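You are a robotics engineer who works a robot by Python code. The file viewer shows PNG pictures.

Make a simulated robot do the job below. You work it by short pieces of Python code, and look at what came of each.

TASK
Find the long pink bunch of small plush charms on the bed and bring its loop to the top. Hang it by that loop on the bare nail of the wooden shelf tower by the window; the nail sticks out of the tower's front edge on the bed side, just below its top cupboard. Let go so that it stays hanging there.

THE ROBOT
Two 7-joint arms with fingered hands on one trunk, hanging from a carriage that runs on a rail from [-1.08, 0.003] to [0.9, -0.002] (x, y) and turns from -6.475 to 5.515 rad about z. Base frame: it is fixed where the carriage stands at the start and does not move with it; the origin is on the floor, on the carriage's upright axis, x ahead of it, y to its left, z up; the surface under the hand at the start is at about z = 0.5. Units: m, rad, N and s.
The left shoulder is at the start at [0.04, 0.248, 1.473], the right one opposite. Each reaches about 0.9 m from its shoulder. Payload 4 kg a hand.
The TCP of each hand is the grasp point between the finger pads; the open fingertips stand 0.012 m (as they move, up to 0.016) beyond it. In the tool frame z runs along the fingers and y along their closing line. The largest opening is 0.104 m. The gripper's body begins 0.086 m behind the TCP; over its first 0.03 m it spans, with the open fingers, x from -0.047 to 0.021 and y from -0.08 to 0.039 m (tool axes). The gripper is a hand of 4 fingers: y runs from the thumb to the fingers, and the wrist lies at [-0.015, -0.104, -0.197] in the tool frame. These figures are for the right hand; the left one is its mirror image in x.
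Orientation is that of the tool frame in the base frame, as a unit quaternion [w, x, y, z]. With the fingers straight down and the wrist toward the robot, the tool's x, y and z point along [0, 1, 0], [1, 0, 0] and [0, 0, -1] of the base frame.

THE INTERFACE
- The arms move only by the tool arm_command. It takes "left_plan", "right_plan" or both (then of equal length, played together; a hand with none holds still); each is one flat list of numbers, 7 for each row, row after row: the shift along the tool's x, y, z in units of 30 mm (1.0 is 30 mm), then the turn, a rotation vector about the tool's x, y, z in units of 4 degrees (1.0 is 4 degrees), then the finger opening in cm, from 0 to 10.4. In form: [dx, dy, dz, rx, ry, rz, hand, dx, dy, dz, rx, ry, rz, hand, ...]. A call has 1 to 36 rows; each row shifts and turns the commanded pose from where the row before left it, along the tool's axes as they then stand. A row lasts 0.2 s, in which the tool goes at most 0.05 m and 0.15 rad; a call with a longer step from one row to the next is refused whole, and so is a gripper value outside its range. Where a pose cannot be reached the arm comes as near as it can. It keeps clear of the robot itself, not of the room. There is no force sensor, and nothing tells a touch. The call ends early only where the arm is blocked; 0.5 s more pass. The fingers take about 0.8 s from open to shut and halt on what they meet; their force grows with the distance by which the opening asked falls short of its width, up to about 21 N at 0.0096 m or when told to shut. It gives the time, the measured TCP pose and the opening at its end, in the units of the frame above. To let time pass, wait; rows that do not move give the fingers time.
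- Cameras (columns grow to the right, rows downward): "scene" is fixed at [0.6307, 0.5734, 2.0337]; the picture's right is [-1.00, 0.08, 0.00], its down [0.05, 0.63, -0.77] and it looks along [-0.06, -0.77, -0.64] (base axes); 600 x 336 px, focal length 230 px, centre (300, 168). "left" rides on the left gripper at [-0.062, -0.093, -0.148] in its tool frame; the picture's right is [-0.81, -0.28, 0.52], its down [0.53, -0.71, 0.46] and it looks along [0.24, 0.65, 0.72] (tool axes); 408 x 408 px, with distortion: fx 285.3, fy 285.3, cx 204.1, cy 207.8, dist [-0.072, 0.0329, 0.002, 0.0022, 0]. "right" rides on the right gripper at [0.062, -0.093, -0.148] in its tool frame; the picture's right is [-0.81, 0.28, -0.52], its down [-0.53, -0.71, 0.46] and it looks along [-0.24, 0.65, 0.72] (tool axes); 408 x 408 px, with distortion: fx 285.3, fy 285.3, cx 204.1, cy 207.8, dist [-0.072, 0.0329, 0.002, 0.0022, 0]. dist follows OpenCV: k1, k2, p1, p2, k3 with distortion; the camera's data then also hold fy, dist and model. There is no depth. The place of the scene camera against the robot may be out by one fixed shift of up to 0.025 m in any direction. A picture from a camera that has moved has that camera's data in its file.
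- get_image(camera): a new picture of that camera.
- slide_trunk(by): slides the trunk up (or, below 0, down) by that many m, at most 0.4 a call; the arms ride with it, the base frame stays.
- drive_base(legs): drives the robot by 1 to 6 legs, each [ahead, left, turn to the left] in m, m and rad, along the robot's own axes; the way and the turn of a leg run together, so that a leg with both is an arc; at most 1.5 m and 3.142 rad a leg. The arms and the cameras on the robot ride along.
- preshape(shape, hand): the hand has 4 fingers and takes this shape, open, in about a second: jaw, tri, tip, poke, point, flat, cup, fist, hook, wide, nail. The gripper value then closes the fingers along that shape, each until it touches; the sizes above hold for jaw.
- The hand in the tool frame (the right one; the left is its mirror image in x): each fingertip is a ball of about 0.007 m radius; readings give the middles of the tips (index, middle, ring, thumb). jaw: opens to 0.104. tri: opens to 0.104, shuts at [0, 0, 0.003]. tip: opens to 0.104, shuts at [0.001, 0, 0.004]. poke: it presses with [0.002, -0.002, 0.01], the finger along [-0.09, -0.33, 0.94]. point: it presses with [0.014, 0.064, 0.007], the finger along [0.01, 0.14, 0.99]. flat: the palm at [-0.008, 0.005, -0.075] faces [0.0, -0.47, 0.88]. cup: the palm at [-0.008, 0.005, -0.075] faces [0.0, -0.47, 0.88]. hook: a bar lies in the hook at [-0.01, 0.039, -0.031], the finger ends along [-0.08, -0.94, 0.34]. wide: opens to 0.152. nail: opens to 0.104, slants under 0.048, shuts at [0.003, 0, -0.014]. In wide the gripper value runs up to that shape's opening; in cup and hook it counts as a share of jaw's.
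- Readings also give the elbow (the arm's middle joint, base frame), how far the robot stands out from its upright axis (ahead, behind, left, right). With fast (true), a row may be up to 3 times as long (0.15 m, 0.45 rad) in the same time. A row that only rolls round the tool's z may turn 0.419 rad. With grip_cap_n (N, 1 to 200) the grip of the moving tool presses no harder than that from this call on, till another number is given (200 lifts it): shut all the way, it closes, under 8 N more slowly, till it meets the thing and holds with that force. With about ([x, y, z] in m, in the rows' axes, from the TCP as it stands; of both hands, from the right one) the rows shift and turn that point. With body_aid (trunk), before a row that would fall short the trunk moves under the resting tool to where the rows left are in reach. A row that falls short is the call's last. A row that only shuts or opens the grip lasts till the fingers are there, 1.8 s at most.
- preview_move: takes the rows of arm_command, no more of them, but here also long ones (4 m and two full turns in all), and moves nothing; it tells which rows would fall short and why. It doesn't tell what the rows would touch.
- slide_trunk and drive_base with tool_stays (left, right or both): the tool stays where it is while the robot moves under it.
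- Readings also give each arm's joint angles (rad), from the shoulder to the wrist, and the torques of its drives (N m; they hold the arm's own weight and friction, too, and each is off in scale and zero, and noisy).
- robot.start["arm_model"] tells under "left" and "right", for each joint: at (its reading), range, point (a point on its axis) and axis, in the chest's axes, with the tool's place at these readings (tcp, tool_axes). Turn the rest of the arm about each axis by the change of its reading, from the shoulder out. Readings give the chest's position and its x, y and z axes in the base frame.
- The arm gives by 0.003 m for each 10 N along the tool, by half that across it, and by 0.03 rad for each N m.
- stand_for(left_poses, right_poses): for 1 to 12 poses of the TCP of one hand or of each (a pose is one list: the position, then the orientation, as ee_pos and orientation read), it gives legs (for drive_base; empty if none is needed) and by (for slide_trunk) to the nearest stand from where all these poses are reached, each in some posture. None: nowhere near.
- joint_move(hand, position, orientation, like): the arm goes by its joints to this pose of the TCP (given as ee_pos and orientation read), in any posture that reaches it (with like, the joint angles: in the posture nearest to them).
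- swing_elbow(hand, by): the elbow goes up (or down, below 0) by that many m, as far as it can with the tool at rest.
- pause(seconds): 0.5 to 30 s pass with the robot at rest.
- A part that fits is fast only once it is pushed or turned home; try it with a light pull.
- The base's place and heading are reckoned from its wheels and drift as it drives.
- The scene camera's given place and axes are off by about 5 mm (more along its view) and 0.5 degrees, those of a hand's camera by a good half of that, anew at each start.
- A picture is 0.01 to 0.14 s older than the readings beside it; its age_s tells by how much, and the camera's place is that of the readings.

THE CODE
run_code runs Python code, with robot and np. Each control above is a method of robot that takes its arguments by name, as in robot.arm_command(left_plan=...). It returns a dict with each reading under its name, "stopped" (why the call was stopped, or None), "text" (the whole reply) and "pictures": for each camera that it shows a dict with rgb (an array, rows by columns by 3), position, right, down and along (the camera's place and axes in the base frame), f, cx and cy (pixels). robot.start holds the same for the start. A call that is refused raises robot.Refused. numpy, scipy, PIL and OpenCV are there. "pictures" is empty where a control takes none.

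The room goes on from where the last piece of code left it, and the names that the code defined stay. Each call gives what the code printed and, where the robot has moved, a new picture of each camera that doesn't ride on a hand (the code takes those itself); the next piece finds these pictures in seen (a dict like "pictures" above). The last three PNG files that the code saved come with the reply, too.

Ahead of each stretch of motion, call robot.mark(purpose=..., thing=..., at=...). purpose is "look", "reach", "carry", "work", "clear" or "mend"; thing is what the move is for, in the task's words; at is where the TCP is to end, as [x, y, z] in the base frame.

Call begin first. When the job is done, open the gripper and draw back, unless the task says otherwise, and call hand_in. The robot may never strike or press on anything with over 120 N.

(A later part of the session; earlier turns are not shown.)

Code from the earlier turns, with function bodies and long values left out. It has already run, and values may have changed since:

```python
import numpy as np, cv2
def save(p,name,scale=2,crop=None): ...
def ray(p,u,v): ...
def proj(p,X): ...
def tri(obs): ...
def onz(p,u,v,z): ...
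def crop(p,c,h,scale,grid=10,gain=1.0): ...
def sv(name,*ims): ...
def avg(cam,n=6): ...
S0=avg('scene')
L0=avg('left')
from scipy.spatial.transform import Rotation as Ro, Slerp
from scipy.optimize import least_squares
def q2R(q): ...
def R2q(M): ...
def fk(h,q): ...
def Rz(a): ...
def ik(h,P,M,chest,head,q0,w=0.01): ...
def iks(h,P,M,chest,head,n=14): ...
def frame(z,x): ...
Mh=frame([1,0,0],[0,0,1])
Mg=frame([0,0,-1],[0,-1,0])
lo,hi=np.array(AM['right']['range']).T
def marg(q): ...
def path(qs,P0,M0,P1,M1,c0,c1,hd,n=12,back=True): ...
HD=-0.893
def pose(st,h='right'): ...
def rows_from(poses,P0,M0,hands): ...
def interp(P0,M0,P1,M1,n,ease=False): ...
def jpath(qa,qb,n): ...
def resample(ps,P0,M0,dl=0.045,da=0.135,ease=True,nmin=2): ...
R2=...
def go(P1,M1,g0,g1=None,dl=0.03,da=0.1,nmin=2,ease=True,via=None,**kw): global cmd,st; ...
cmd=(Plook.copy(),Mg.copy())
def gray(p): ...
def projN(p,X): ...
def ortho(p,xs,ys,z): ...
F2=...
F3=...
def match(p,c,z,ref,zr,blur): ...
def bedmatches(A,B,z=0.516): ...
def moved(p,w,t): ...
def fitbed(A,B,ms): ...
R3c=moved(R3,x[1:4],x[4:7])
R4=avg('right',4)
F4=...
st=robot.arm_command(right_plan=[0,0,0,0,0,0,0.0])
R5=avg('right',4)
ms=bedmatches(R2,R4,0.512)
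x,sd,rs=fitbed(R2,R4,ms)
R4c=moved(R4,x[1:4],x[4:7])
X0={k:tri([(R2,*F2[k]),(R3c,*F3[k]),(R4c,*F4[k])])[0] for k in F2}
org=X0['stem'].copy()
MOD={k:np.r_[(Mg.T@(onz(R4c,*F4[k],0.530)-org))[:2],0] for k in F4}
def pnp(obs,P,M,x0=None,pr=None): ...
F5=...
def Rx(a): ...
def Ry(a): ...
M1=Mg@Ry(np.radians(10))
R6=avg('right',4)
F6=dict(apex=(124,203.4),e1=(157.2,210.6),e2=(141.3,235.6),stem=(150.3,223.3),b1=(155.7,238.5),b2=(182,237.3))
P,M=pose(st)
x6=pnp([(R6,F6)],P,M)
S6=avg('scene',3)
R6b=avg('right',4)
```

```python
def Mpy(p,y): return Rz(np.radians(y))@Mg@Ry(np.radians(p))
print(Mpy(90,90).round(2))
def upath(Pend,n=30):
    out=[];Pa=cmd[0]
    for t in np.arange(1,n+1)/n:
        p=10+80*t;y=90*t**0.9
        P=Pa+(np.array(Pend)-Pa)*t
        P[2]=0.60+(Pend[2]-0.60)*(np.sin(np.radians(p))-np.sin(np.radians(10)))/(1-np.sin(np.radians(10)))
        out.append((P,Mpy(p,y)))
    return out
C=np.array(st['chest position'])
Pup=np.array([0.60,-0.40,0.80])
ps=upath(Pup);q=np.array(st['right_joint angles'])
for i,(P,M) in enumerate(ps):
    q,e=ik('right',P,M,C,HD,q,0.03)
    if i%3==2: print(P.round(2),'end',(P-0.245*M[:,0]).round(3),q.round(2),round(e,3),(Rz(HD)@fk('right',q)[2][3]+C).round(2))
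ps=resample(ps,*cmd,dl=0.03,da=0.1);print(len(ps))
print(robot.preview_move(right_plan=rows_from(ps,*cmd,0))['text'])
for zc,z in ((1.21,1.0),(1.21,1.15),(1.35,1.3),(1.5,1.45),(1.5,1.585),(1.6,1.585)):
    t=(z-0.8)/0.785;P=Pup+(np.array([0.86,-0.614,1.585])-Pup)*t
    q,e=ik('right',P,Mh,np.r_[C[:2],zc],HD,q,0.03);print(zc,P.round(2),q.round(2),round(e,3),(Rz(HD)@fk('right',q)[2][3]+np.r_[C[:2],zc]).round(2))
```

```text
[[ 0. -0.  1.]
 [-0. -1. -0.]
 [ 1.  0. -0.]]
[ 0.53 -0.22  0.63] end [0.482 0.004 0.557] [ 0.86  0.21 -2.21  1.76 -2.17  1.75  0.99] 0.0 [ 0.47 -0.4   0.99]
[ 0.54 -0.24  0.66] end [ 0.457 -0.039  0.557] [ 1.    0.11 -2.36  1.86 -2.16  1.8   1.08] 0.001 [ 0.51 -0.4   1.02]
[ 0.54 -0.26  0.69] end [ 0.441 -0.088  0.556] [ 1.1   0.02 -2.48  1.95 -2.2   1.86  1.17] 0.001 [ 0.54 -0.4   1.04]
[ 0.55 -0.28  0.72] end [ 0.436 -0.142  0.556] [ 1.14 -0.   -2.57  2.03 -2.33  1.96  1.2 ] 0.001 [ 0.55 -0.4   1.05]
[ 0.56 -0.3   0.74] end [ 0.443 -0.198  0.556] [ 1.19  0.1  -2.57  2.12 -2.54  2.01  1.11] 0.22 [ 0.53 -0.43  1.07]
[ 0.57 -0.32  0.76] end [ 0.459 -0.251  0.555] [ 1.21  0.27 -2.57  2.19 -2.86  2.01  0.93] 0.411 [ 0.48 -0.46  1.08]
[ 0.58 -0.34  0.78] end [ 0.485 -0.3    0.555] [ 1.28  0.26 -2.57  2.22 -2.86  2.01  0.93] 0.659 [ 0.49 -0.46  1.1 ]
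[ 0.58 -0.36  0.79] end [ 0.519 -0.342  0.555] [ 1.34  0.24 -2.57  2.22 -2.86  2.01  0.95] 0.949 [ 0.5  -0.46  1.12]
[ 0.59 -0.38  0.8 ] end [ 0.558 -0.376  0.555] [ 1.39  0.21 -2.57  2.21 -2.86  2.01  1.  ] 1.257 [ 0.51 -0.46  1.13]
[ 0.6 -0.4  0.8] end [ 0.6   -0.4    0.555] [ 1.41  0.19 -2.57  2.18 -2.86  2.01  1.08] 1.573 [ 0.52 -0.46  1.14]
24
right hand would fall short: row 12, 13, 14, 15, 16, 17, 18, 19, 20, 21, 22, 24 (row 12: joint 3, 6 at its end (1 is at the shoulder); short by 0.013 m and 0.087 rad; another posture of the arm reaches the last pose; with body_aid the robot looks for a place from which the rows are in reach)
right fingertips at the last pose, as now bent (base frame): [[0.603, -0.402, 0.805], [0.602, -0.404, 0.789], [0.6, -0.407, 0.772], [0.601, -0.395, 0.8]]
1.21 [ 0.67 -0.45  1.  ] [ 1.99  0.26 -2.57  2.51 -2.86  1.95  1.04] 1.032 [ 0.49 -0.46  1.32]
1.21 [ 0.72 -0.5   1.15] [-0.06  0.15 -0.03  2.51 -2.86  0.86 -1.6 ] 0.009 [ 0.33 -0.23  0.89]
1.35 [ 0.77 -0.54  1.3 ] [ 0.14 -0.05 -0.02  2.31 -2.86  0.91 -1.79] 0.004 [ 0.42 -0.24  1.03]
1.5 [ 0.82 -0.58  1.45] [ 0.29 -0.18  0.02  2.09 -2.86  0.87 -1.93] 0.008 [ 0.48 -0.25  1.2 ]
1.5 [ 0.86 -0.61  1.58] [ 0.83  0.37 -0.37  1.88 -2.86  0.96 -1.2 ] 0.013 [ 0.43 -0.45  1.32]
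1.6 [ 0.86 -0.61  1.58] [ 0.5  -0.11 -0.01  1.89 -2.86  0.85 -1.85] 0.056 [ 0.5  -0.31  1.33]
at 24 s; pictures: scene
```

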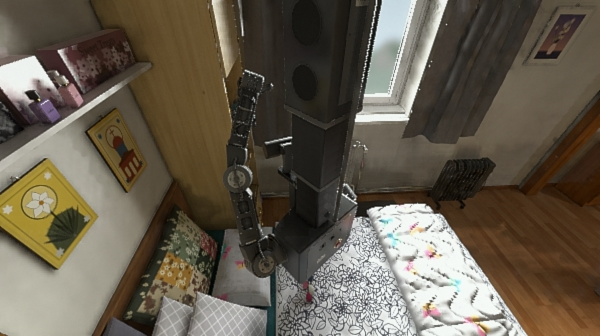

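```python
print('bed corner',onz(S0,276,222,0.51),onz(S0,367,217,0.51),onz(S0,276,300,0.51),'duvet',onz(S0,400,290,0.55))
def toolpose(q,Cc):
    p,Rm,pts=fk('right',q);return Rz(HD)@p+Cc,Rz(HD)@Rm,[Rz(HD)@a+Cc for a in pts]
def optpath(qs,pitches,zs,Cc,wl=0.25):
    n=len(pitches)
    def f(v):
        Q=np.vstack([qs,v.reshape(n,7)]);r=[(np.diff(Q,axis=0)*0.6).ravel(),(np.diff(Q,2,axis=0)*1.5).ravel()]
        for q,p,z in zip(Q[1:],pitches,zs):
            P,M,pts=toolpose(q,Cc);end=P-0.245*M[:,0];p=np.radians(p)
            r.append([(P[2]-z)*100,M[2,1]*30,(np.arctan2(M[2,0],-M[2,2])-p)*30,max(0,end[0]-0.66)*20,max(0,0.3-end[0])*20,max(0,-0.5-end[1])*20])
            r.append(np.maximum(0,wl-np.minimum(q-lo,hi-q))*6)
        return np.concatenate(r)
    s=least_squares(f,np.tile(qs,n),max_nfev=40)
    return s.x.reshape(n,7)
pit=np.array([20,30,40,50,60,70,80,90.]);zs=0.555+0.245*np.sin(np.radians(pit))
qs=np.array(st['right_joint angles'])
Q=optpath(qs,pit,zs,C)
for q in Q:
    P,M,pts=toolpose(q,C);print(P.round(2),'end',(P-0.245*M[:,0]).round(2),'yaw',round(np.degrees(np.arctan2(-M[1,1],-M[0,1]))),q.round(2),pts[3].round(2))
```

```text
bed corner [ 0.7328 -0.5955  0.51  ] [-0.0178 -0.5865  0.51  ] [ 0.7323 -0.0081  0.51  ] duvet [-0.0331  0.0106  0.55  ]
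[ 0.52 -0.3   0.64] end [ 0.58 -0.08  0.55] yaw -16 [ 0.78  0.48 -1.88  1.71 -2.11  1.76  1.02] [ 0.39 -0.43  0.99]
[ 0.49 -0.37  0.68] end [ 0.6  -0.19  0.56] yaw -33 [ 0.95  0.59 -1.93  1.72 -1.91  1.75  1.23] [ 0.38 -0.46  1.04]
[ 0.45 -0.4   0.71] end [ 0.59 -0.28  0.56] yaw -50 [ 1.07  0.68 -2.    1.72 -1.71  1.75  1.43] [ 0.36 -0.48  1.07]
[ 0.4  -0.41  0.74] end [ 0.54 -0.34  0.56] yaw -65 [ 1.15  0.77 -2.08  1.71 -1.53  1.76  1.61] [ 0.34 -0.49  1.1 ]
[ 0.36 -0.39  0.77] end [ 0.48 -0.37  0.56] yaw -79 [ 1.19  0.83 -2.15  1.69 -1.35  1.76  1.77] [ 0.32 -0.5   1.11]
[ 0.33 -0.37  0.79] end [ 0.42 -0.37  0.56] yaw -90 [ 1.2   0.87 -2.21  1.67 -1.19  1.76  1.91] [ 0.3  -0.49  1.11]
[ 0.32 -0.34  0.8 ] end [ 0.36 -0.35  0.55] yaw -99 [ 1.17  0.89 -2.27  1.64 -1.05  1.76  2.01] [ 0.3  -0.49  1.11]
[ 0.3 -0.3  0.8] end [ 0.3  -0.3   0.56] yaw -105 [ 1.11  0.88 -2.32  1.6  -0.92  1.75  2.1 ] [ 0.29 -0.49  1.09]
at 24 s; pictures: none, as the robot has not moved
```

```python
def bestq(P,M,Cc,qi):
    Pl=Rz(-HD)@(np.array(P)-Cc);Ml=Rz(-HD)@M
    def f(q):
        p,Rm,_=fk('right',q)
        return np.r_[(p-Pl)*100,Ro.from_matrix(Rm@Ml.T).as_rotvec()*30,np.maximum(0,0.6-np.minimum(q-lo,hi-q))]
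    s=least_squares(f,qi);return s.x
Ph=np.array([0.905,-0.614,1.585])
for zc in (1.21,1.3,1.4,1.5):
    for p,y in ((90,90),(80,90),(100,90),(90,75),(90,105)):
        q=bestq(Ph,Mpy(p,y),np.r_[C[:2],zc],np.array([1.89,0.9,-1.7,1.83,-2.7,0.78,-0.09]))
        print(zc,p,y,q.round(2),round(marg(q),2),toolpose(q,np.r_[C[:2],zc])[2][3].round(2))
```

```text
1.21 90 90 [ 2.37  0.48 -1.82  1.18 -1.91  0.61 -0.72] 0.6 [ 0.4  -0.43  1.42]
1.21 80 90 [ 2.37  0.41 -1.76  1.03 -1.67  0.76 -1.07] 0.6 [ 0.42 -0.42  1.43]
1.21 100 90 [ 2.37  0.5  -1.89  1.27 -2.27  0.52 -0.24] 0.59 [ 0.39 -0.44  1.42]
1.21 90 75 [ 2.37  0.39 -1.78  1.19 -2.19  0.91 -0.46] 0.6 [ 0.42 -0.42  1.43]
1.21 90 105 [ 2.26  0.5  -1.7   1.05 -1.35  0.49 -1.38] 0.71 [ 0.4  -0.45  1.4 ]
1.3 90 90 [ 2.32  0.59 -1.9   1.45 -2.26  0.59 -0.35] 0.6 [ 0.37 -0.46  1.49]
1.3 80 90 [ 2.37  0.55 -1.91  1.36 -1.91  0.65 -0.73] 0.6 [ 0.38 -0.44  1.5 ]
1.3 100 90 [ 2.11  0.64 -1.67  1.51 -2.63  0.65 -0.11] 0.23 [ 0.37 -0.48  1.44]
1.3 90 75 [ 2.39  0.47 -1.98  1.46 -2.35  0.89 -0.14] 0.51 [ 0.39 -0.43  1.51]
1.3 90 105 [ 2.32  0.62 -1.97  1.34 -1.64  0.25 -0.96] 0.6 [ 0.36 -0.46  1.48]
1.4 90 90 [ 1.98  0.72 -1.65  1.65 -2.62  0.71 -0.26] 0.24 [ 0.36 -0.5   1.5 ]
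1.4 80 90 [ 2.27  0.64 -1.97  1.59 -2.28  0.64 -0.39] 0.58 [ 0.36 -0.47  1.57]
1.4 100 90 [ 1.46  0.64 -1.06  1.67 -2.92  0.78 -0.4 ] -0.06 [ 0.39 -0.51  1.39]
1.4 90 75 [ 2.31  0.53 -2.05  1.66 -2.6   0.96  0.12] 0.27 [ 0.39 -0.45  1.59]
1.4 90 105 [ 1.82  0.76 -1.46  1.54 -2.24  0.42 -0.77] 0.62 [ 0.35 -0.51  1.47]
1.5 90 90 [ 1.28  0.67 -1.01  1.75 -2.9   0.82 -0.57] -0.04 [ 0.38 -0.51  1.44]
1.5 80 90 [ 1.89  0.75 -1.7   1.72 -2.63  0.75 -0.34] 0.23 [ 0.36 -0.51  1.58]
1.5 100 90 [ 0.76  0.08 -0.27  1.75 -3.05  0.75 -1.28] -0.19 [ 0.49 -0.39  1.29]
1.5 90 75 [ 2.17  0.55 -2.11  1.76 -2.83  1.05  0.31] 0.03 [ 0.4  -0.48  1.65]
1.5 90 105 [ 1.06  0.55 -0.64  1.64 -2.42  0.64 -1.27] 0.44 [ 0.4  -0.49  1.38]
at 24 s; pictures: none, as the robot has not moved
```

```python
Ppre=np.array([0.85,-0.612,1.50]);Mpre=Mpy(82,90)
qe=bestq(Ppre,Mpre,C,np.array([2.37,0.48,-1.82,1.18,-1.91,0.61,-0.72]));print(qe)
def optfull(qs,qe,pit,zs,m,Cc,wl=0.2):
    n=len(pit)+m
    def f(v):
        Q=np.vstack([qs,v.reshape(n,7),qe]);r=[(np.diff(Q,axis=0)*0.8).ravel(),(np.diff(Q,2,axis=0)*1.2).ravel()];Ps=[]
        for i,q in enumerate(Q[1:-1]):
            P,M,pts=toolpose(q,Cc);end=P-0.245*M[:,0];pp=np.arctan2(M[2,0],-M[2,2]);Ps.append(P)
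            if i<len(pit):
                r.append([(P[2]-zs[i])*100,M[2,1]*5,(pp-np.radians(pit[i]))*30,max(0,end[0]-0.68)*20,max(0,0.2-end[0])*20,max(0,-0.52-end[1])*20])
            else:
                r.append([M[2,1]*5,(pp-np.radians(82))*5,max(0,P[0]-0.85)*20,max(0,0.80-P[2])*50])
            r.append(np.maximum(0,wl-np.minimum(q-lo,hi-q))*6)
        r.append(np.diff(Ps,axis=0).ravel()*3)
        return np.concatenate(r)
    v0=np.array([qs+(qe-qs)*t for t in np.linspace(0,1,n+2)[1:-1]]).ravel()
    s=least_squares(f,v0,max_nfev=40)
    return s.x.reshape(n,7)
pit=np.array([24,38,52,66,80.]);zs=0.555+0.245*np.sin(np.radians(pit))
Q=optfull(qs,qe,pit,zs,7,C)
for q in list(Q)+[qe]:
    P,M,pts=toolpose(q,C);print(P.round(2),'end',(P-0.245*M[:,0]).round(2),'pitch',round(np.degrees(np.arctan2(M[2,0],-M[2,2]))),'roll',round(np.degrees(M[2,1])),'yaw',round(np.degrees(np.arctan2(-M[1,1],-M[0,1]))),q.round(2),pts[3].round(2))
```

```text
[ 2.3671  0.7274 -1.8377  1.5399 -1.99    0.7003 -0.7103]
[ 0.59 -0.37  0.65] end [ 0.56 -0.15  0.55] pitch 24 roll -1 yaw 9 [ 0.93  0.38 -1.98  1.65 -2.29  1.81  0.69] [ 0.43 -0.44  1.02]
[ 0.64 -0.46  0.71] end [ 0.58 -0.27  0.55] pitch 38 roll 0 yaw 17 [ 1.15  0.34 -2.14  1.63 -2.33  1.81  0.69] [ 0.47 -0.46  1.07]
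[ 0.67 -0.52  0.75] end [ 0.62 -0.38  0.55] pitch 52 roll 0 yaw 22 [ 1.28  0.28 -2.26  1.59 -2.43  1.81  0.75] [ 0.49 -0.46  1.1 ]
[ 0.7  -0.56  0.78] end [ 0.66 -0.47  0.55] pitch 66 roll -1 yaw 26 [ 1.32  0.22 -2.36  1.52 -2.55  1.82  0.86] [ 0.51 -0.46  1.11]
[ 0.71 -0.58  0.8 ] end [ 0.69 -0.54  0.56] pitch 80 roll -2 yaw 27 [ 1.28  0.19 -2.41  1.42 -2.67  1.88  0.99] [ 0.51 -0.45  1.1 ]
[ 0.74 -0.63  0.86] end [ 0.73 -0.6   0.62] pitch 82 roll -1 yaw 27 [ 1.41  0.2  -2.38  1.38 -2.67  1.82  0.87] [ 0.52 -0.46  1.14]
[ 0.78 -0.68  0.95] end [ 0.77 -0.65  0.71] pitch 82 roll 0 yaw 29 [ 1.58  0.25 -2.33  1.4  -2.66  1.73  0.7 ] [ 0.51 -0.47  1.19]
[ 0.82 -0.71  1.05] end [ 0.8  -0.69  0.81] pitch 82 roll 0 yaw 34 [ 1.76  0.31 -2.27  1.43 -2.66  1.61  0.52] [ 0.49 -0.48  1.25]
[ 0.84 -0.73  1.16] end [ 0.82 -0.71  0.92] pitch 82 roll 0 yaw 41 [ 1.93  0.39 -2.19  1.46 -2.66  1.46  0.32] [ 0.46 -0.48  1.3 ]
[ 0.85 -0.74  1.27] end [ 0.82 -0.72  1.02] pitch 82 roll 0 yaw 49 [ 2.07  0.49 -2.11  1.48 -2.61  1.27  0.11] [ 0.43 -0.48  1.34]
[ 0.85 -0.73  1.36] end [ 0.82 -0.71  1.12] pitch 82 roll 0 yaw 60 [ 2.2   0.58 -2.02  1.49 -2.5   1.07 -0.13] [ 0.39 -0.47  1.37]
[ 0.84 -0.7   1.43] end [ 0.81 -0.68  1.19] pitch 81 roll -1 yaw 73 [ 2.29  0.67 -1.93  1.5  -2.3   0.87 -0.4 ] [ 0.35 -0.47  1.38]
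[ 0.85 -0.61  1.5 ] end [ 0.82 -0.61  1.26] pitch 82 roll 0 yaw 90 [ 2.37  0.73 -1.84  1.54 -1.99  0.7  -0.71] [ 0.32 -0.46  1.39]
at 24 s; pictures: none, as the robot has not moved
```

```python
def optfull(qs,qe,pit,zs,m,Cc,wl=0.2):
    n=len(pit)+m
    def f(v):
        Q=np.vstack([qs,v.reshape(n,7),qe]);r=[(np.diff(Q,axis=0)*0.8).ravel(),(np.diff(Q,2,axis=0)*1.2).ravel()];Ps=[]
        for i,q in enumerate(Q[1:-1]):
            P,M,pts=toolpose(q,Cc);end=P-0.245*M[:,0];pp=np.arctan2(M[2,0],-M[2,2]);Ps.append(P)
            if i<len(pit):
                r.append([(P[2]-zs[i])*100,M[2,1]*8,(pp-np.radians(pit[i]))*30,max(0,end[0]-0.64)*20,max(0,0.2-end[0])*20,max(0,-0.48-end[1])*30])
            else:
                r.append([M[2,1]*8,(pp-np.radians(82))*8,max(0,P[0]-0.77)*20,max(0,-0.62-P[1])*20,max(0,0.80-P[2])*50])
            r.append(np.maximum(0,wl-np.minimum(q-lo,hi-q))*6)
        r.append(np.diff(Ps,axis=0).ravel()*3)
        return np.concatenate(r)
    v0=np.array([qs+(qe-qs)*t for t in np.linspace(0,1,n+2)[1:-1]]).ravel()
    s=least_squares(f,v0,max_nfev=40)
    return s.x.reshape(n,7)
Ppre=np.array([0.83,-0.612,1.49])
qe=bestq(Ppre,Mpre,C,qe)
Q=optfull(qs,qe,pit,zs,7,C)
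W=[]
for q in list(Q)+[qe]:
    P,M,pts=toolpose(q,C);pp=np.degrees(np.arctan2(M[2,0],-M[2,2]));yy=np.degrees(np.arctan2(-M[1,1],-M[0,1]));W.append(np.r_[P,pp,yy])
    print(P.round(2),'end',(P-0.245*M[:,0]).round(2),'pitch',round(pp),'roll',round(np.degrees(M[2,1])),'yaw',round(yy),q.round(2),pts[3].round(2))
from scipy.interpolate import PchipInterpolator
def spl(W,n=60):
    W=np.array(W);f=PchipInterpolator(np.arange(len(W)),W)
    return [(w[:3],Mpy(w[3],w[4])) for w in f(np.linspace(0,len(W)-1,n+1)[1:])]
W0=np.r_[cmd[0],10,0]
ps1=resample(spl([W0]+W[:5]),*cmd,dl=0.03,da=0.09);print(len(ps1))
print(robot.preview_move(right_plan=rows_from(ps1,*cmd,0))['text'])
psall=resample(spl([W0]+W),*cmd,dl=0.06,da=0.15);print(len(psall))
print(robot.preview_move(right_plan=rows_from(psall,*cmd,0))['text'])
```

```text
[ 0.58 -0.37  0.65] end [ 0.55 -0.15  0.55] pitch 24 roll 0 yaw 9 [ 0.93  0.39 -1.99  1.66 -2.29  1.81  0.69] [ 0.43 -0.44  1.02]
[ 0.63 -0.46  0.71] end [ 0.57 -0.28  0.55] pitch 38 roll 0 yaw 17 [ 1.15  0.36 -2.15  1.65 -2.34  1.81  0.69] [ 0.46 -0.46  1.07]
[ 0.66 -0.52  0.75] end [ 0.6  -0.38  0.55] pitch 52 roll 0 yaw 23 [ 1.28  0.3  -2.28  1.63 -2.45  1.81  0.76] [ 0.49 -0.47  1.1 ]
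[ 0.68 -0.55  0.78] end [ 0.64 -0.46  0.55] pitch 66 roll -1 yaw 27 [ 1.32  0.25 -2.38  1.59 -2.57  1.84  0.89] [ 0.5  -0.46  1.11]
[ 0.69 -0.54  0.8 ] end [ 0.67 -0.5   0.56] pitch 79 roll -2 yaw 30 [ 1.29  0.2  -2.45  1.57 -2.69  1.96  1.07] [ 0.51 -0.45  1.1 ]
[ 0.75 -0.61  0.89] end [ 0.73 -0.57  0.65] pitch 81 roll -1 yaw 32 [ 1.52  0.24 -2.41  1.59 -2.68  1.85  0.89] [ 0.51 -0.47  1.17]
[ 0.77 -0.62  1.  ] end [ 0.75 -0.59  0.76] pitch 82 roll 0 yaw 37 [ 1.76  0.32 -2.36  1.76 -2.67  1.81  0.74] [ 0.49 -0.48  1.25]
[ 0.77 -0.62  1.11] end [ 0.75 -0.6   0.86] pitch 82 roll 0 yaw 40 [ 1.98  0.45 -2.29  1.93 -2.65  1.78  0.57] [ 0.44 -0.49  1.31]
[ 0.77 -0.62  1.21] end [ 0.75 -0.6   0.97] pitch 82 roll 0 yaw 45 [ 2.17  0.59 -2.19  2.03 -2.61  1.67  0.36] [ 0.39 -0.48  1.36]
[ 0.77 -0.62  1.31] end [ 0.74 -0.6   1.07] pitch 82 roll 0 yaw 53 [ 2.32  0.72 -2.09  2.03 -2.54  1.5   0.11] [ 0.33 -0.47  1.38]
[ 0.77 -0.62  1.4 ] end [ 0.74 -0.6   1.16] pitch 82 roll 0 yaw 62 [ 2.41  0.83 -1.98  1.96 -2.42  1.28 -0.15] [ 0.29 -0.46  1.38]
[ 0.77 -0.62  1.46] end [ 0.74 -0.61  1.22] pitch 82 roll 0 yaw 74 [ 2.44  0.88 -1.89  1.83 -2.24  1.02 -0.43] [ 0.27 -0.45  1.38]
[ 0.83 -0.61  1.49] end [ 0.8  -0.61  1.25] pitch 82 roll 0 yaw 90 [ 2.37  0.8  -1.83  1.62 -2.01  0.71 -0.7 ] [ 0.3  -0.46  1.38]
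21
every row is in reach
right fingertips at the last pose, as now bent (base frame): [[0.687, -0.544, 0.8], [0.683, -0.542, 0.785], [0.678, -0.539, 0.769], [0.691, -0.538, 0.796]]
27
every row is in reach
right fingertips at the last pose, as now bent (base frame): [[0.833, -0.613, 1.495], [0.83, -0.615, 1.479], [0.825, -0.618, 1.463], [0.83, -0.606, 1.49]]
at 24 s; pictures: scene
```

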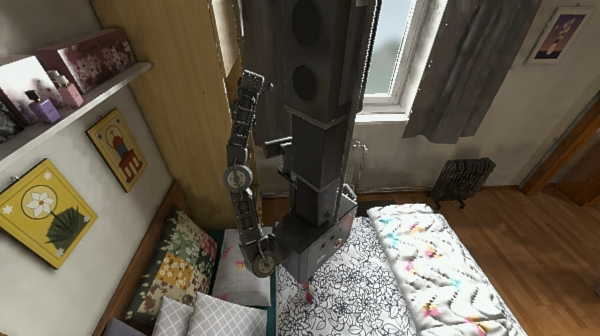

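```python
def run(ps,g=0.0,**kw):
    global st,cmd
    st=robot.arm_command(right_plan=rows_from(ps,*cmd,g),**kw)
    cmd=(np.array(ps[-1][0]),ps[-1][1])
    P,M=pose(st);print('stopped',st['stopped'],'rows',len(ps),'pos',P,'err',P-cmd[0],np.degrees(Ro.from_matrix(M@cmd[1].T).as_rotvec()).round(2),'w',st['right_width'],'q',st['right_joint angles'],st['right_fingertips'])
robot.mark(purpose='carry',thing='pink bunch of plush charms, loop to the top',at=[0.86,-0.614,1.585])
full=spl([W0]+W[:5],60)
run(resample(full[:27],*cmd,dl=0.03,da=0.09))
R7=avg('right',4);save(R7,'r.png',2)
sv('a.png',crop(R7,(160,240),65,9,gain=1.6))
```

```text
stopped None rows 13 pos [ 0.6376 -0.4799  0.7168] err [-0.0001 -0.0024 -0.0004] [ 0.12  0.06 -0.25] w 0.0 q [1.134, 0.38, -2.103, 1.639, -2.44, 1.848, 0.646] [[0.0041, -0.002, 0.0022], [-0.0116, 0.0026, 0.0026], [-0.0265, -0.0016, -0.0013], [-0.002, 0.0019, -0.0005]]
at 27 s; pictures: scene, r.png, a.png
```

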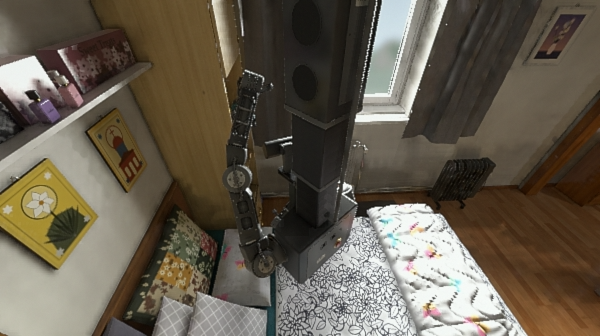

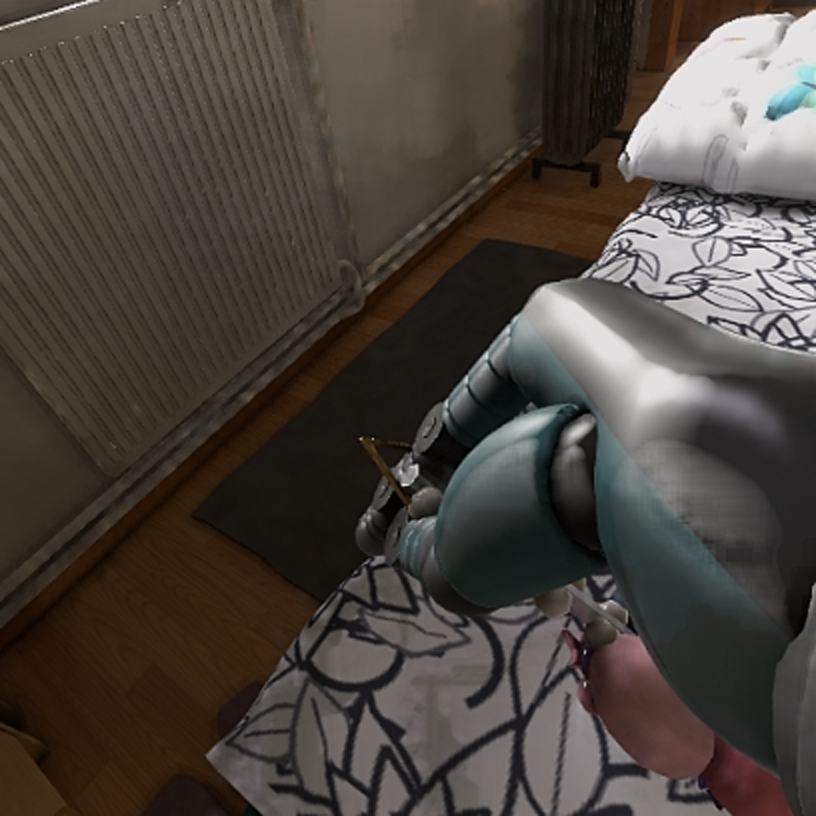

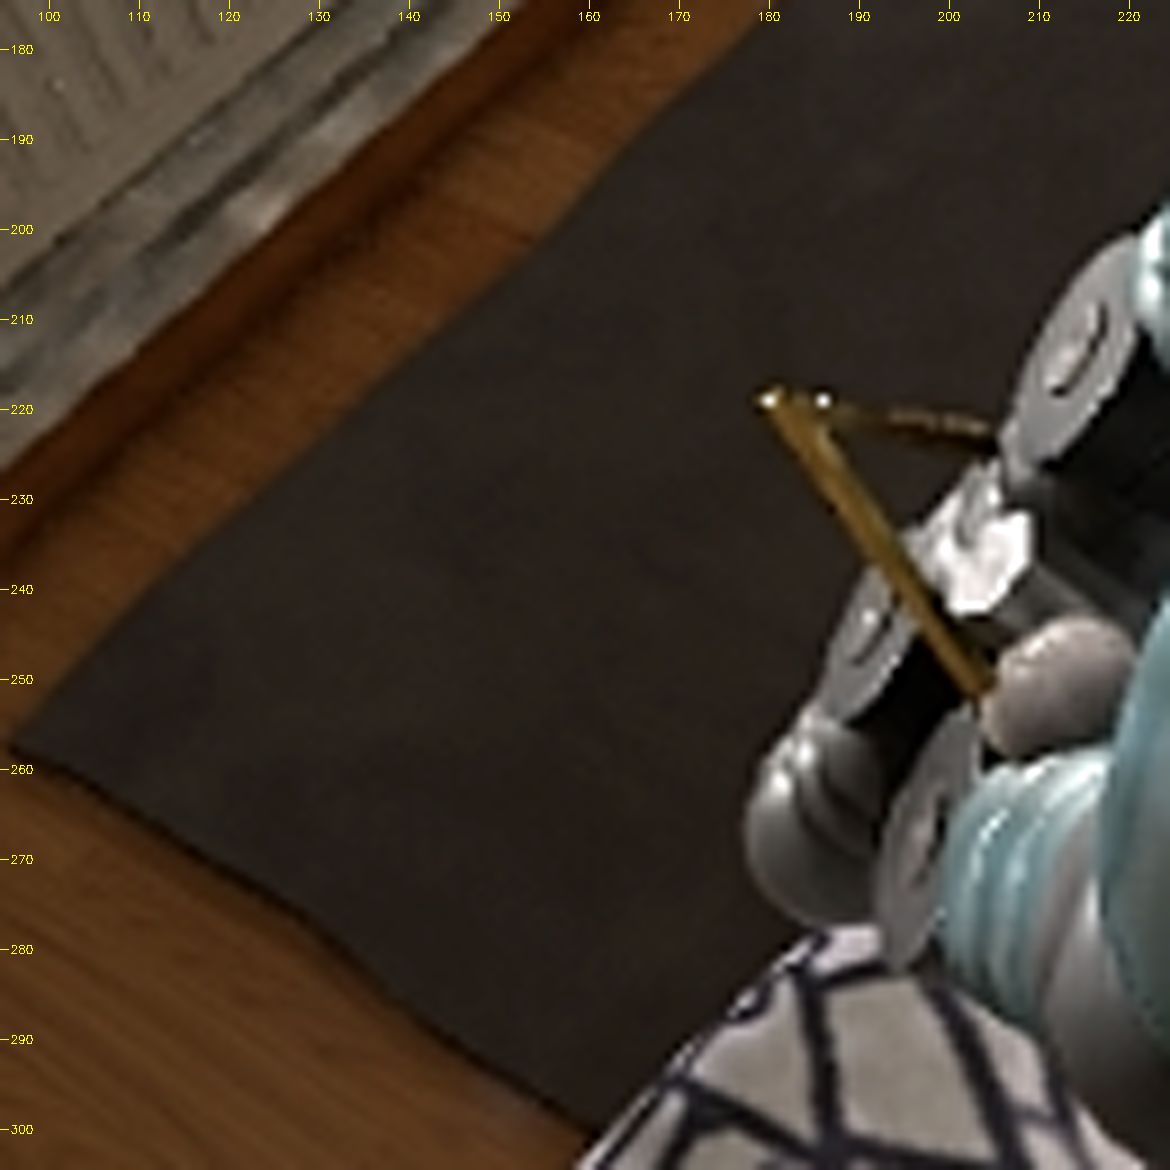

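```python
F7=dict(apex=(180.3,218.7),e2=(204.3,252),stem=(204,236.8),b1=(212.5,251))
P,M=pose(st)
x7=pnp([(R7,F7)],P,M,x6)
Qb=Ro.from_rotvec(x7[3:]).as_matrix()
for a in (0,-0.113,-0.27): print(a,x7[:3]+Qb@[a,0.001,0],P+M@(x7[:3]+Qb@[a,0.001,0]))
def orthoc(p,c,h,z,s=0.0004):
    xs=c[0]+np.arange(-h[0],h[0],s);ys=c[1]-np.arange(-h[1],h[1],s)
    X,Y=np.meshgrid(xs,ys);uv=projN(p,np.c_[X.ravel(),Y.ravel(),np.full(X.size,z)]).astype(np.float32)
    im=cv2.remap(p['rgb'],uv[:,0].reshape(X.shape),uv[:,1].reshape(X.shape),cv2.INTER_CUBIC);im=np.clip(im*1.4,0,255).astype(np.uint8)
    for x in np.arange(np.ceil(xs[0]/.02)*.02,xs[-1],.02):
        i=int((x-xs[0])/s);cv2.line(im,(i,0),(i,10),(255,255,0));cv2.putText(im,'%.2f'%x,(i-14,22),0,0.38,(255,255,0))
    for y in np.arange(np.ceil(ys[-1]/.02)*.02,ys[0],.02):
        j=int((ys[0]-y)/s);cv2.line(im,(0,j),(10,j),(255,255,0));cv2.putText(im,'%.2f'%y,(12,j+4),0,0.38,(255,255,0))
    return im
sv('a.png',*[orthoc(p,(0.515,-0.1),(0.08,0.18),0.530) for p in (R2,L0,S0)])
sv('b.png',crop(R7,(315,335),70,8,gain=1.5))
```

```text
t mm [ 16.3  -5.5 -28.1] rot deg [ 18.5  15.  -10.5] sd [0.6 1.1 1.5] [1.7 1.3 1.3] rms 0.6
0 [ 0.0165 -0.0046 -0.0278] [ 0.6401 -0.4728  0.7486]
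-0.113 [-0.0908  0.0107  0.004 ] [ 0.6069 -0.421   0.6538]
-0.27 [-0.2399  0.0319  0.0483] [ 0.5608 -0.3492  0.522 ]
at 27 s; pictures: a.png, b.png
```

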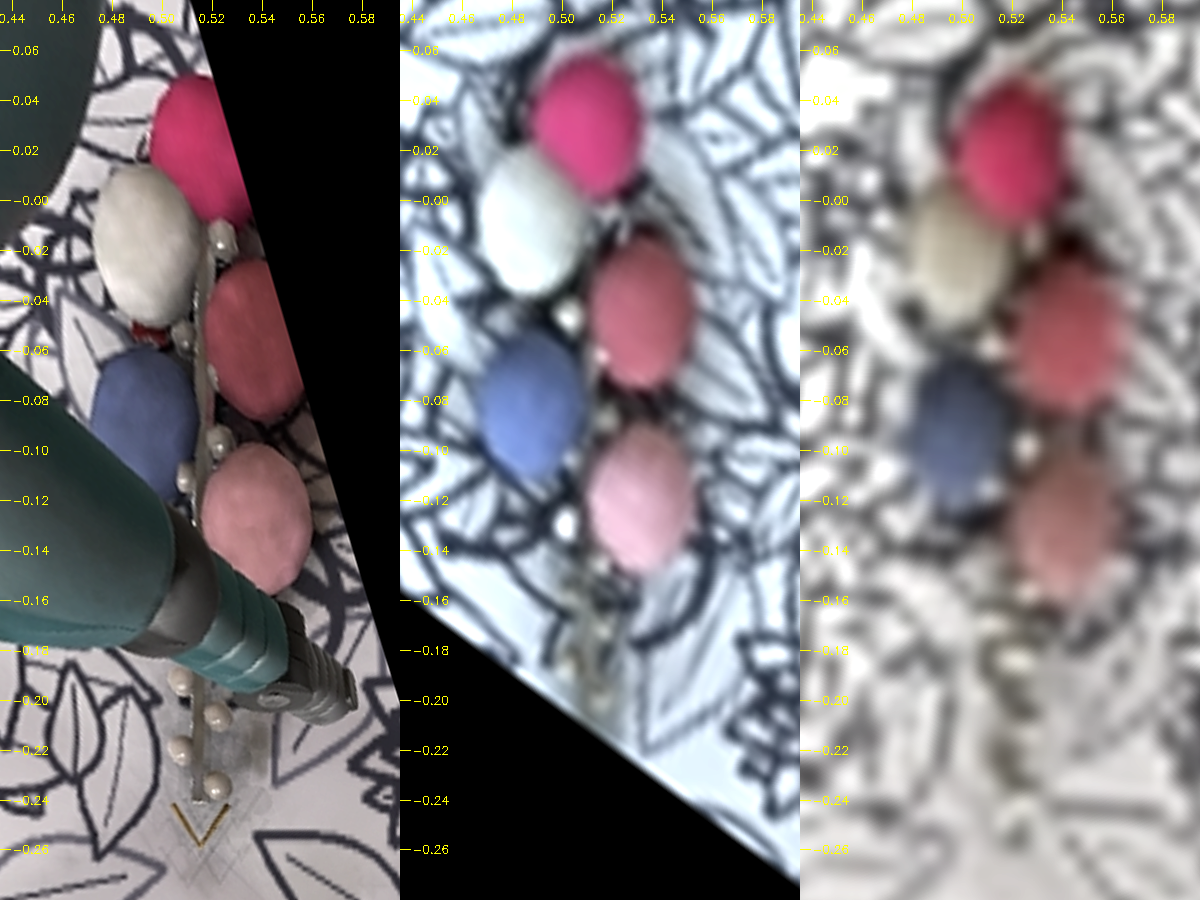

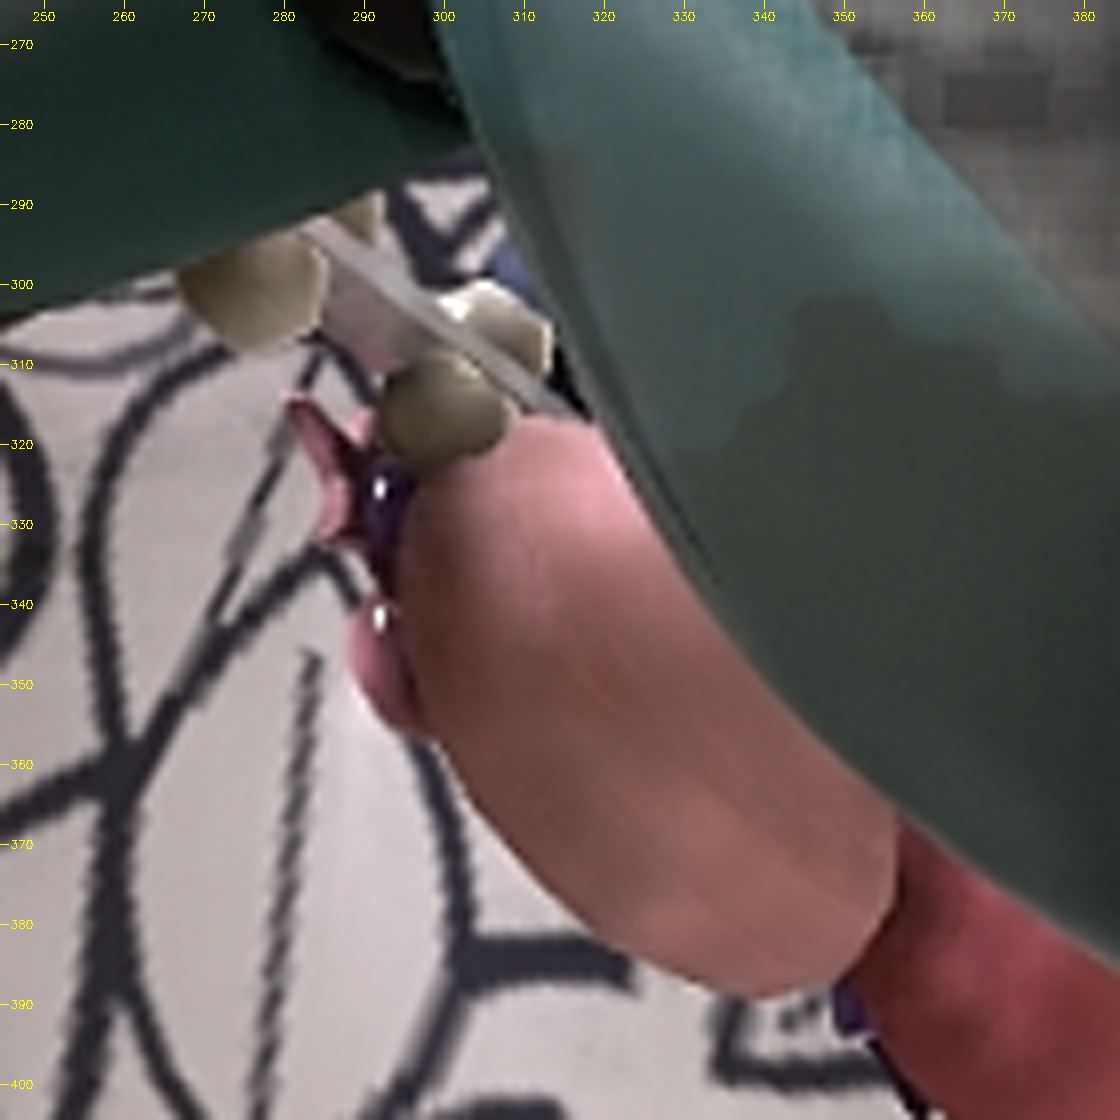

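```python
pp=np.degrees(np.arctan2(cmd[1][2,0],-cmd[1][2,2]));yy=np.degrees(np.arctan2(-cmd[1][1,1],-cmd[1][0,1]));print(pp,yy)
Wd=[np.r_[cmd[0],pp,yy],[0.648,-0.497,0.66,28,19],[0.635,-0.485,0.595,14,19],[0.615,-0.462,0.535,2,18]]
ps=resample(spl(Wd),*cmd,dl=0.02,da=0.07);print(len(ps))
pv=robot.preview_move(right_plan=rows_from(ps,*cmd,0));print(pv['text'])
if 'every row' in pv['text']:
    robot.mark(purpose='mend',thing='pink bunch of plush charms, laid back on the bed for a firm grip',at=[0.615,-0.462,0.535])
    run(ps)
    R8=avg('right',4);save(R8,'r.png',3)
```

```text
41.49212267602534 18.507479546224303
13
every row is in reach
right fingertips at the last pose, as now bent (base frame): [[0.619, -0.468, 0.533], [0.609, -0.453, 0.531], [0.608, -0.438, 0.535], [0.613, -0.462, 0.535]]
stopped None rows 13 pos [ 0.6146 -0.4634  0.5349] err [-0.0004 -0.0014 -0.0001] [-0.13 -0.03  0.23] w 0.0 q [0.873, 0.216, -1.988, 0.901, -2.072, 1.377, -0.129] [[0.0074, -0.0029, 0.002], [-0.0108, 0.0031, 0.0039], [-0.0265, -0.0023, 0.0001], [-0.0016, 0.0007, -0.0002]]
at 30 s; pictures: scene, r.png
```

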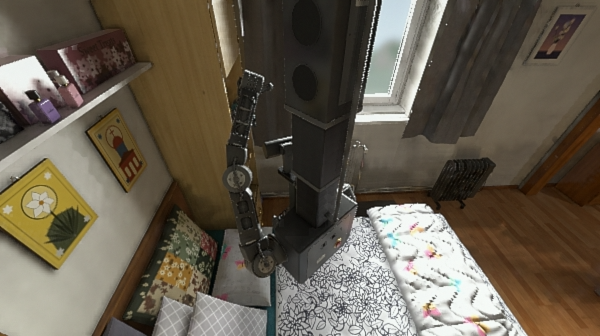

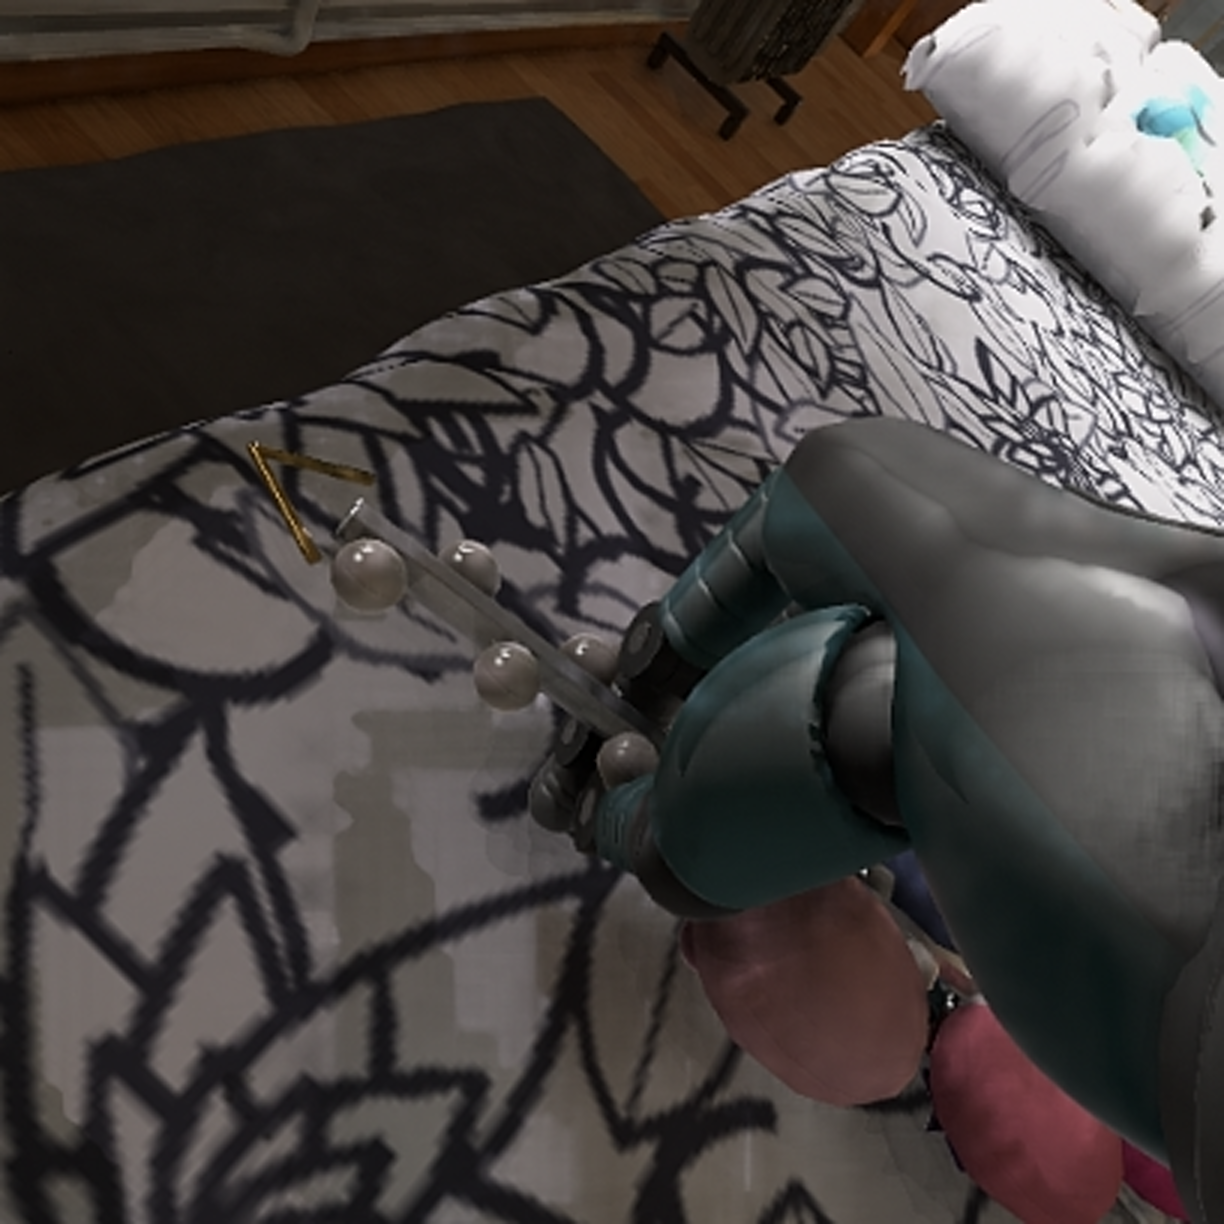

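```python
go([0.615,-0.462,0.529],Mpy(0,18),0.3,4.5,dl=0.015,nmin=5,ease=False)
R9=avg('right',4);save(R9,'r.png',3)
sv('a.png',crop(R9,(150,225),65,9,gain=1.8))
```

```text
stopped None rows 5 pos [ 0.6166 -0.4627  0.5291] err [ 0.0016 -0.0007  0.0001] [-0.19  0.13  0.23] w 0.0422 q [0.855, 0.188, -1.976, 0.827, -2.044, 1.37, -0.195]
at 31 s; pictures: scene, r.png, a.png
```

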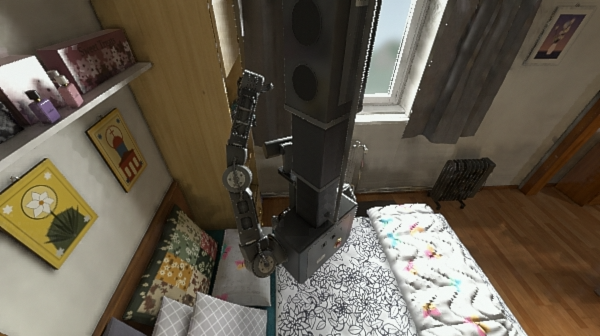

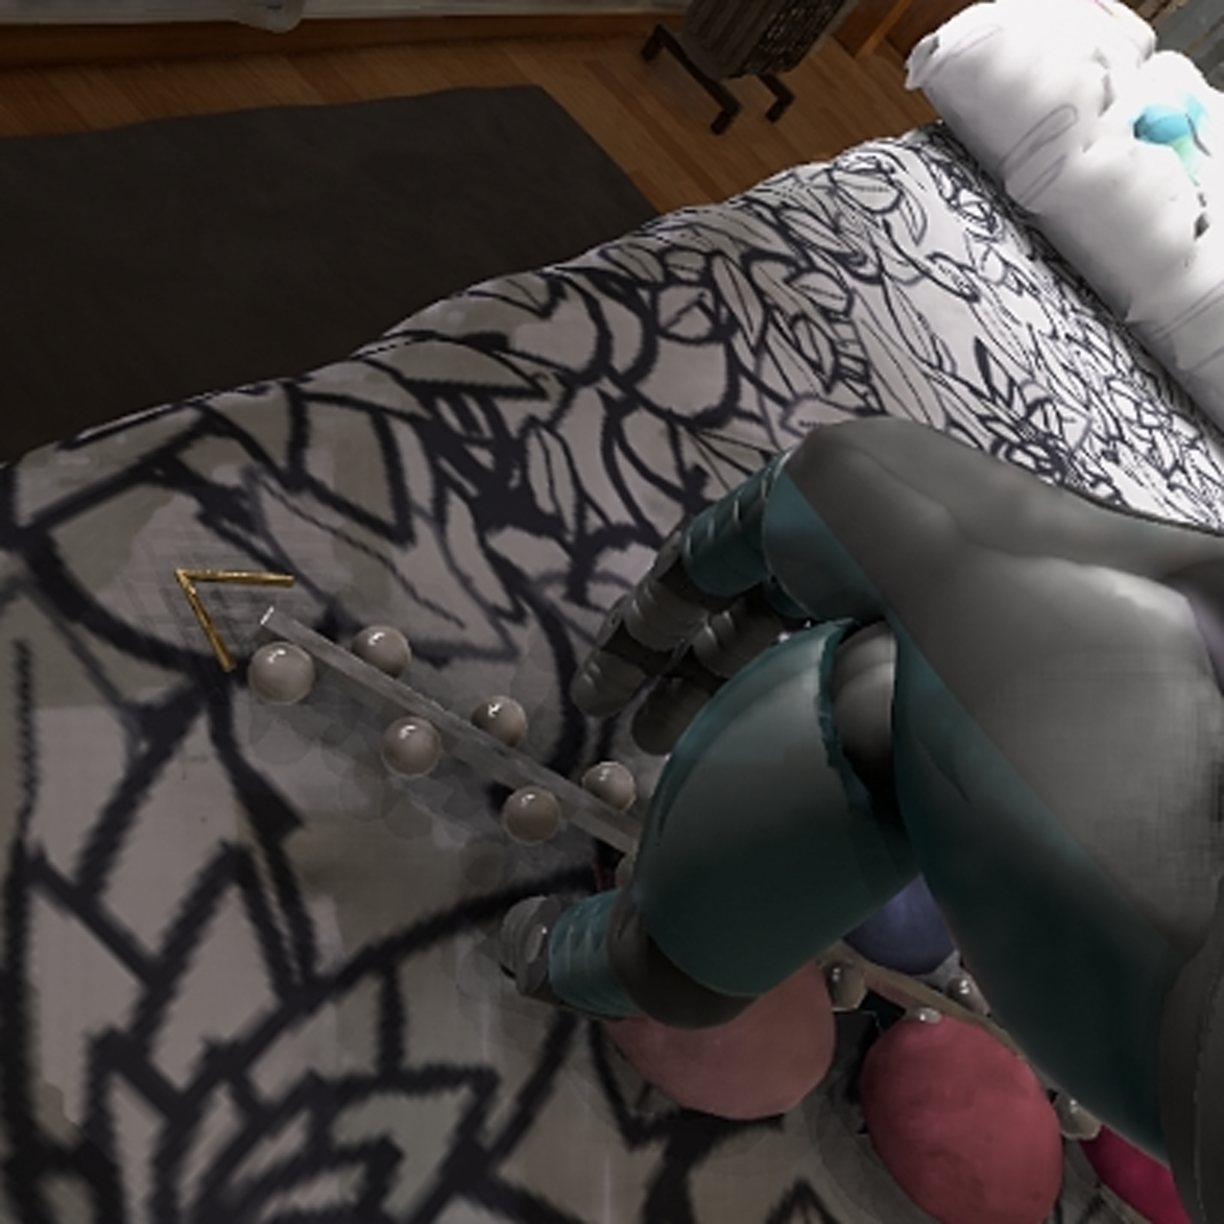

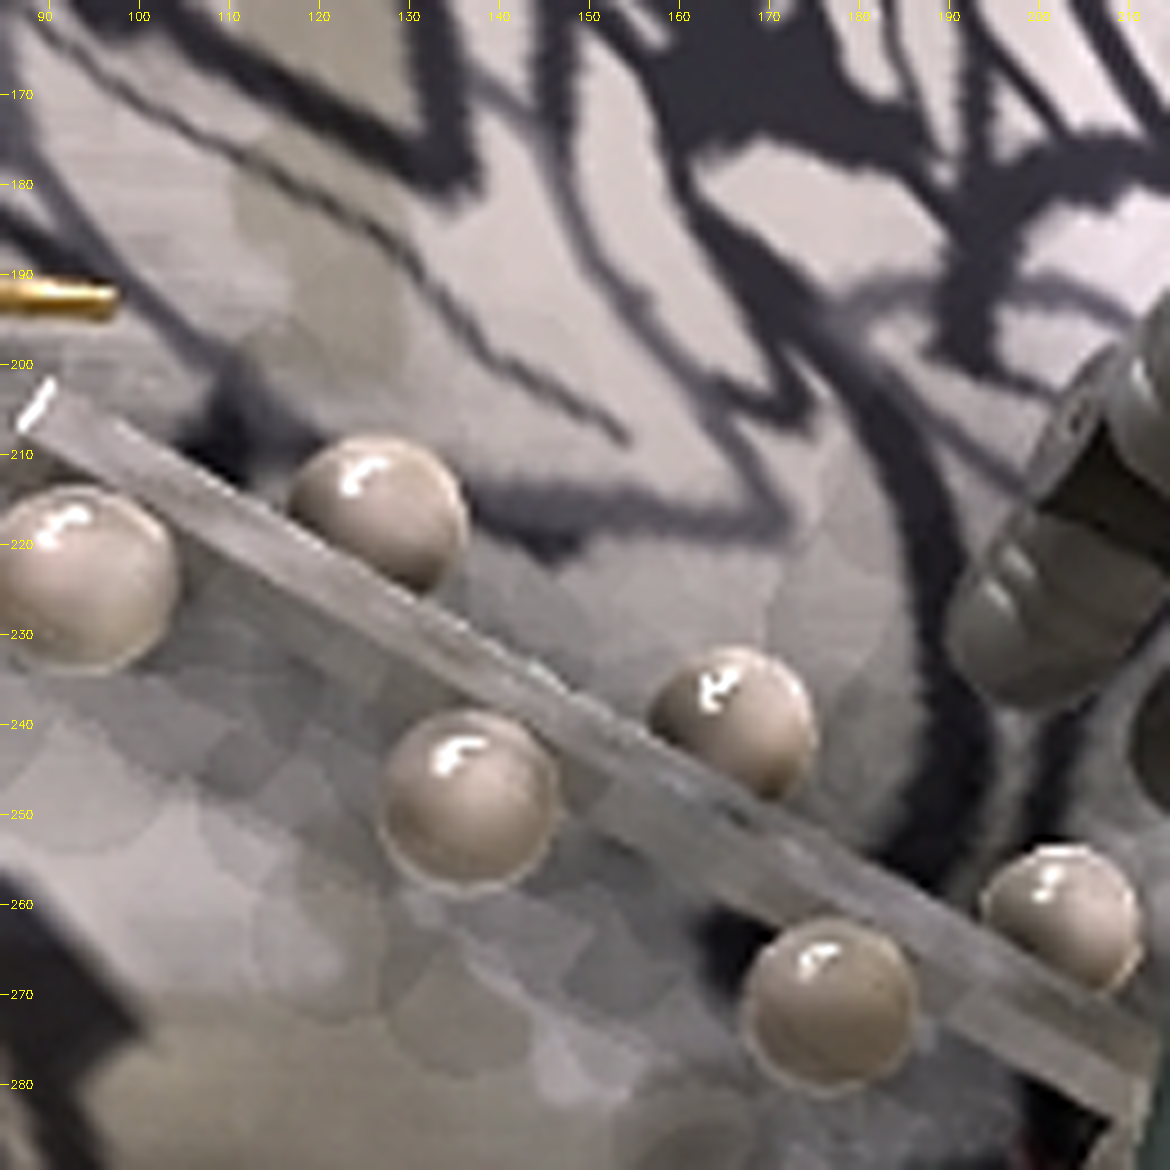

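```python
sv('a.png',crop(R9,(85,208),32,16,gain=1.8))
F9=dict(apex=(59.3,190.8),e1=(97.3,193),e2=(76,222.5),b1=(93.4,223.8),b2=(126.6,217.3),b3=(136.8,248.6),b4=(166,240))
P,M=pose(st)
x9=pnp([(R9,F9)],P,M,np.r_[0.07,0,0,0,0,0])
def bodypts(x,P,M,pts): 
    Qb=Ro.from_rotvec(x[3:]).as_matrix();return [P+M@(x[:3]+Qb@np.array(a)) for a in pts]
print(bodypts(x9,P,M,[[0,0.0008,0],[-0.114,-0.022,0],[-0.114,0.0008,0],[-0.27,0.0008,0]]))
for z in (0.526,0.530,0.534):
    o={k:onz(R9,*F9[k],z) for k in F9};b5=onz(R9,176.8,271.8,z);b6=onz(R9,202.6,261.8,z)
    print(z,'apex-b4',np.linalg.norm(o['apex']-o['b4']),np.linalg.norm(MOD['apex']-MOD['b4']),'b1-b3',np.linalg.norm(o['b1']-o['b3']),np.linalg.norm(o['b3']-b5),np.linalg.norm(o['b2']-o['b4']),np.linalg.norm(o['b4']-b6),'dir',np.degrees(np.arctan2(*(o['b1']-b5)[[0,1]]*[1,-1])),np.degrees(np.arctan2(*(o['b2']-b6)[[0,1]]*[1,-1])))
sv('b.png',orthoc(R9,(0.6,-0.42),(0.1,0.16),0.530))
```

```text
t mm [77.3 -9.3 -2.7] rot deg [-1.8  0.8 -2.1] sd [0.1 0.4 0.7] [1.4 0.9 0.5] rms 0.25
[array([ 0.6489, -0.5334,  0.532 ]), array([ 0.6307, -0.4186,  0.5294]), array([ 0.6093, -0.4266,  0.5302]), array([ 0.5551, -0.2803,  0.5278])]
0.526 apex-b4 0.06896179553631496 0.06654764359589005 b1-b3 0.028555744331374828 0.028327086569717493 0.028396360508893655 0.028525294599372635 dir 18.400416973657997 18.93580758177082
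0.53 apex-b4 0.06715414689840359 0.06654764359589005 b1-b3 0.027807232029110673 0.027584567917824526 0.027652026026353797 0.02777758045522136 dir 18.400416973657933 18.935807581770938
0.534 apex-b4 0.06534649826049238 0.06654764359589005 b1-b3 0.027058719726846696 0.02684204926593152 0.026907691543814137 0.027029866311069968 dir 18.40041697365794 18.93580758177091
at 31 s; pictures: a.png, b.png
```

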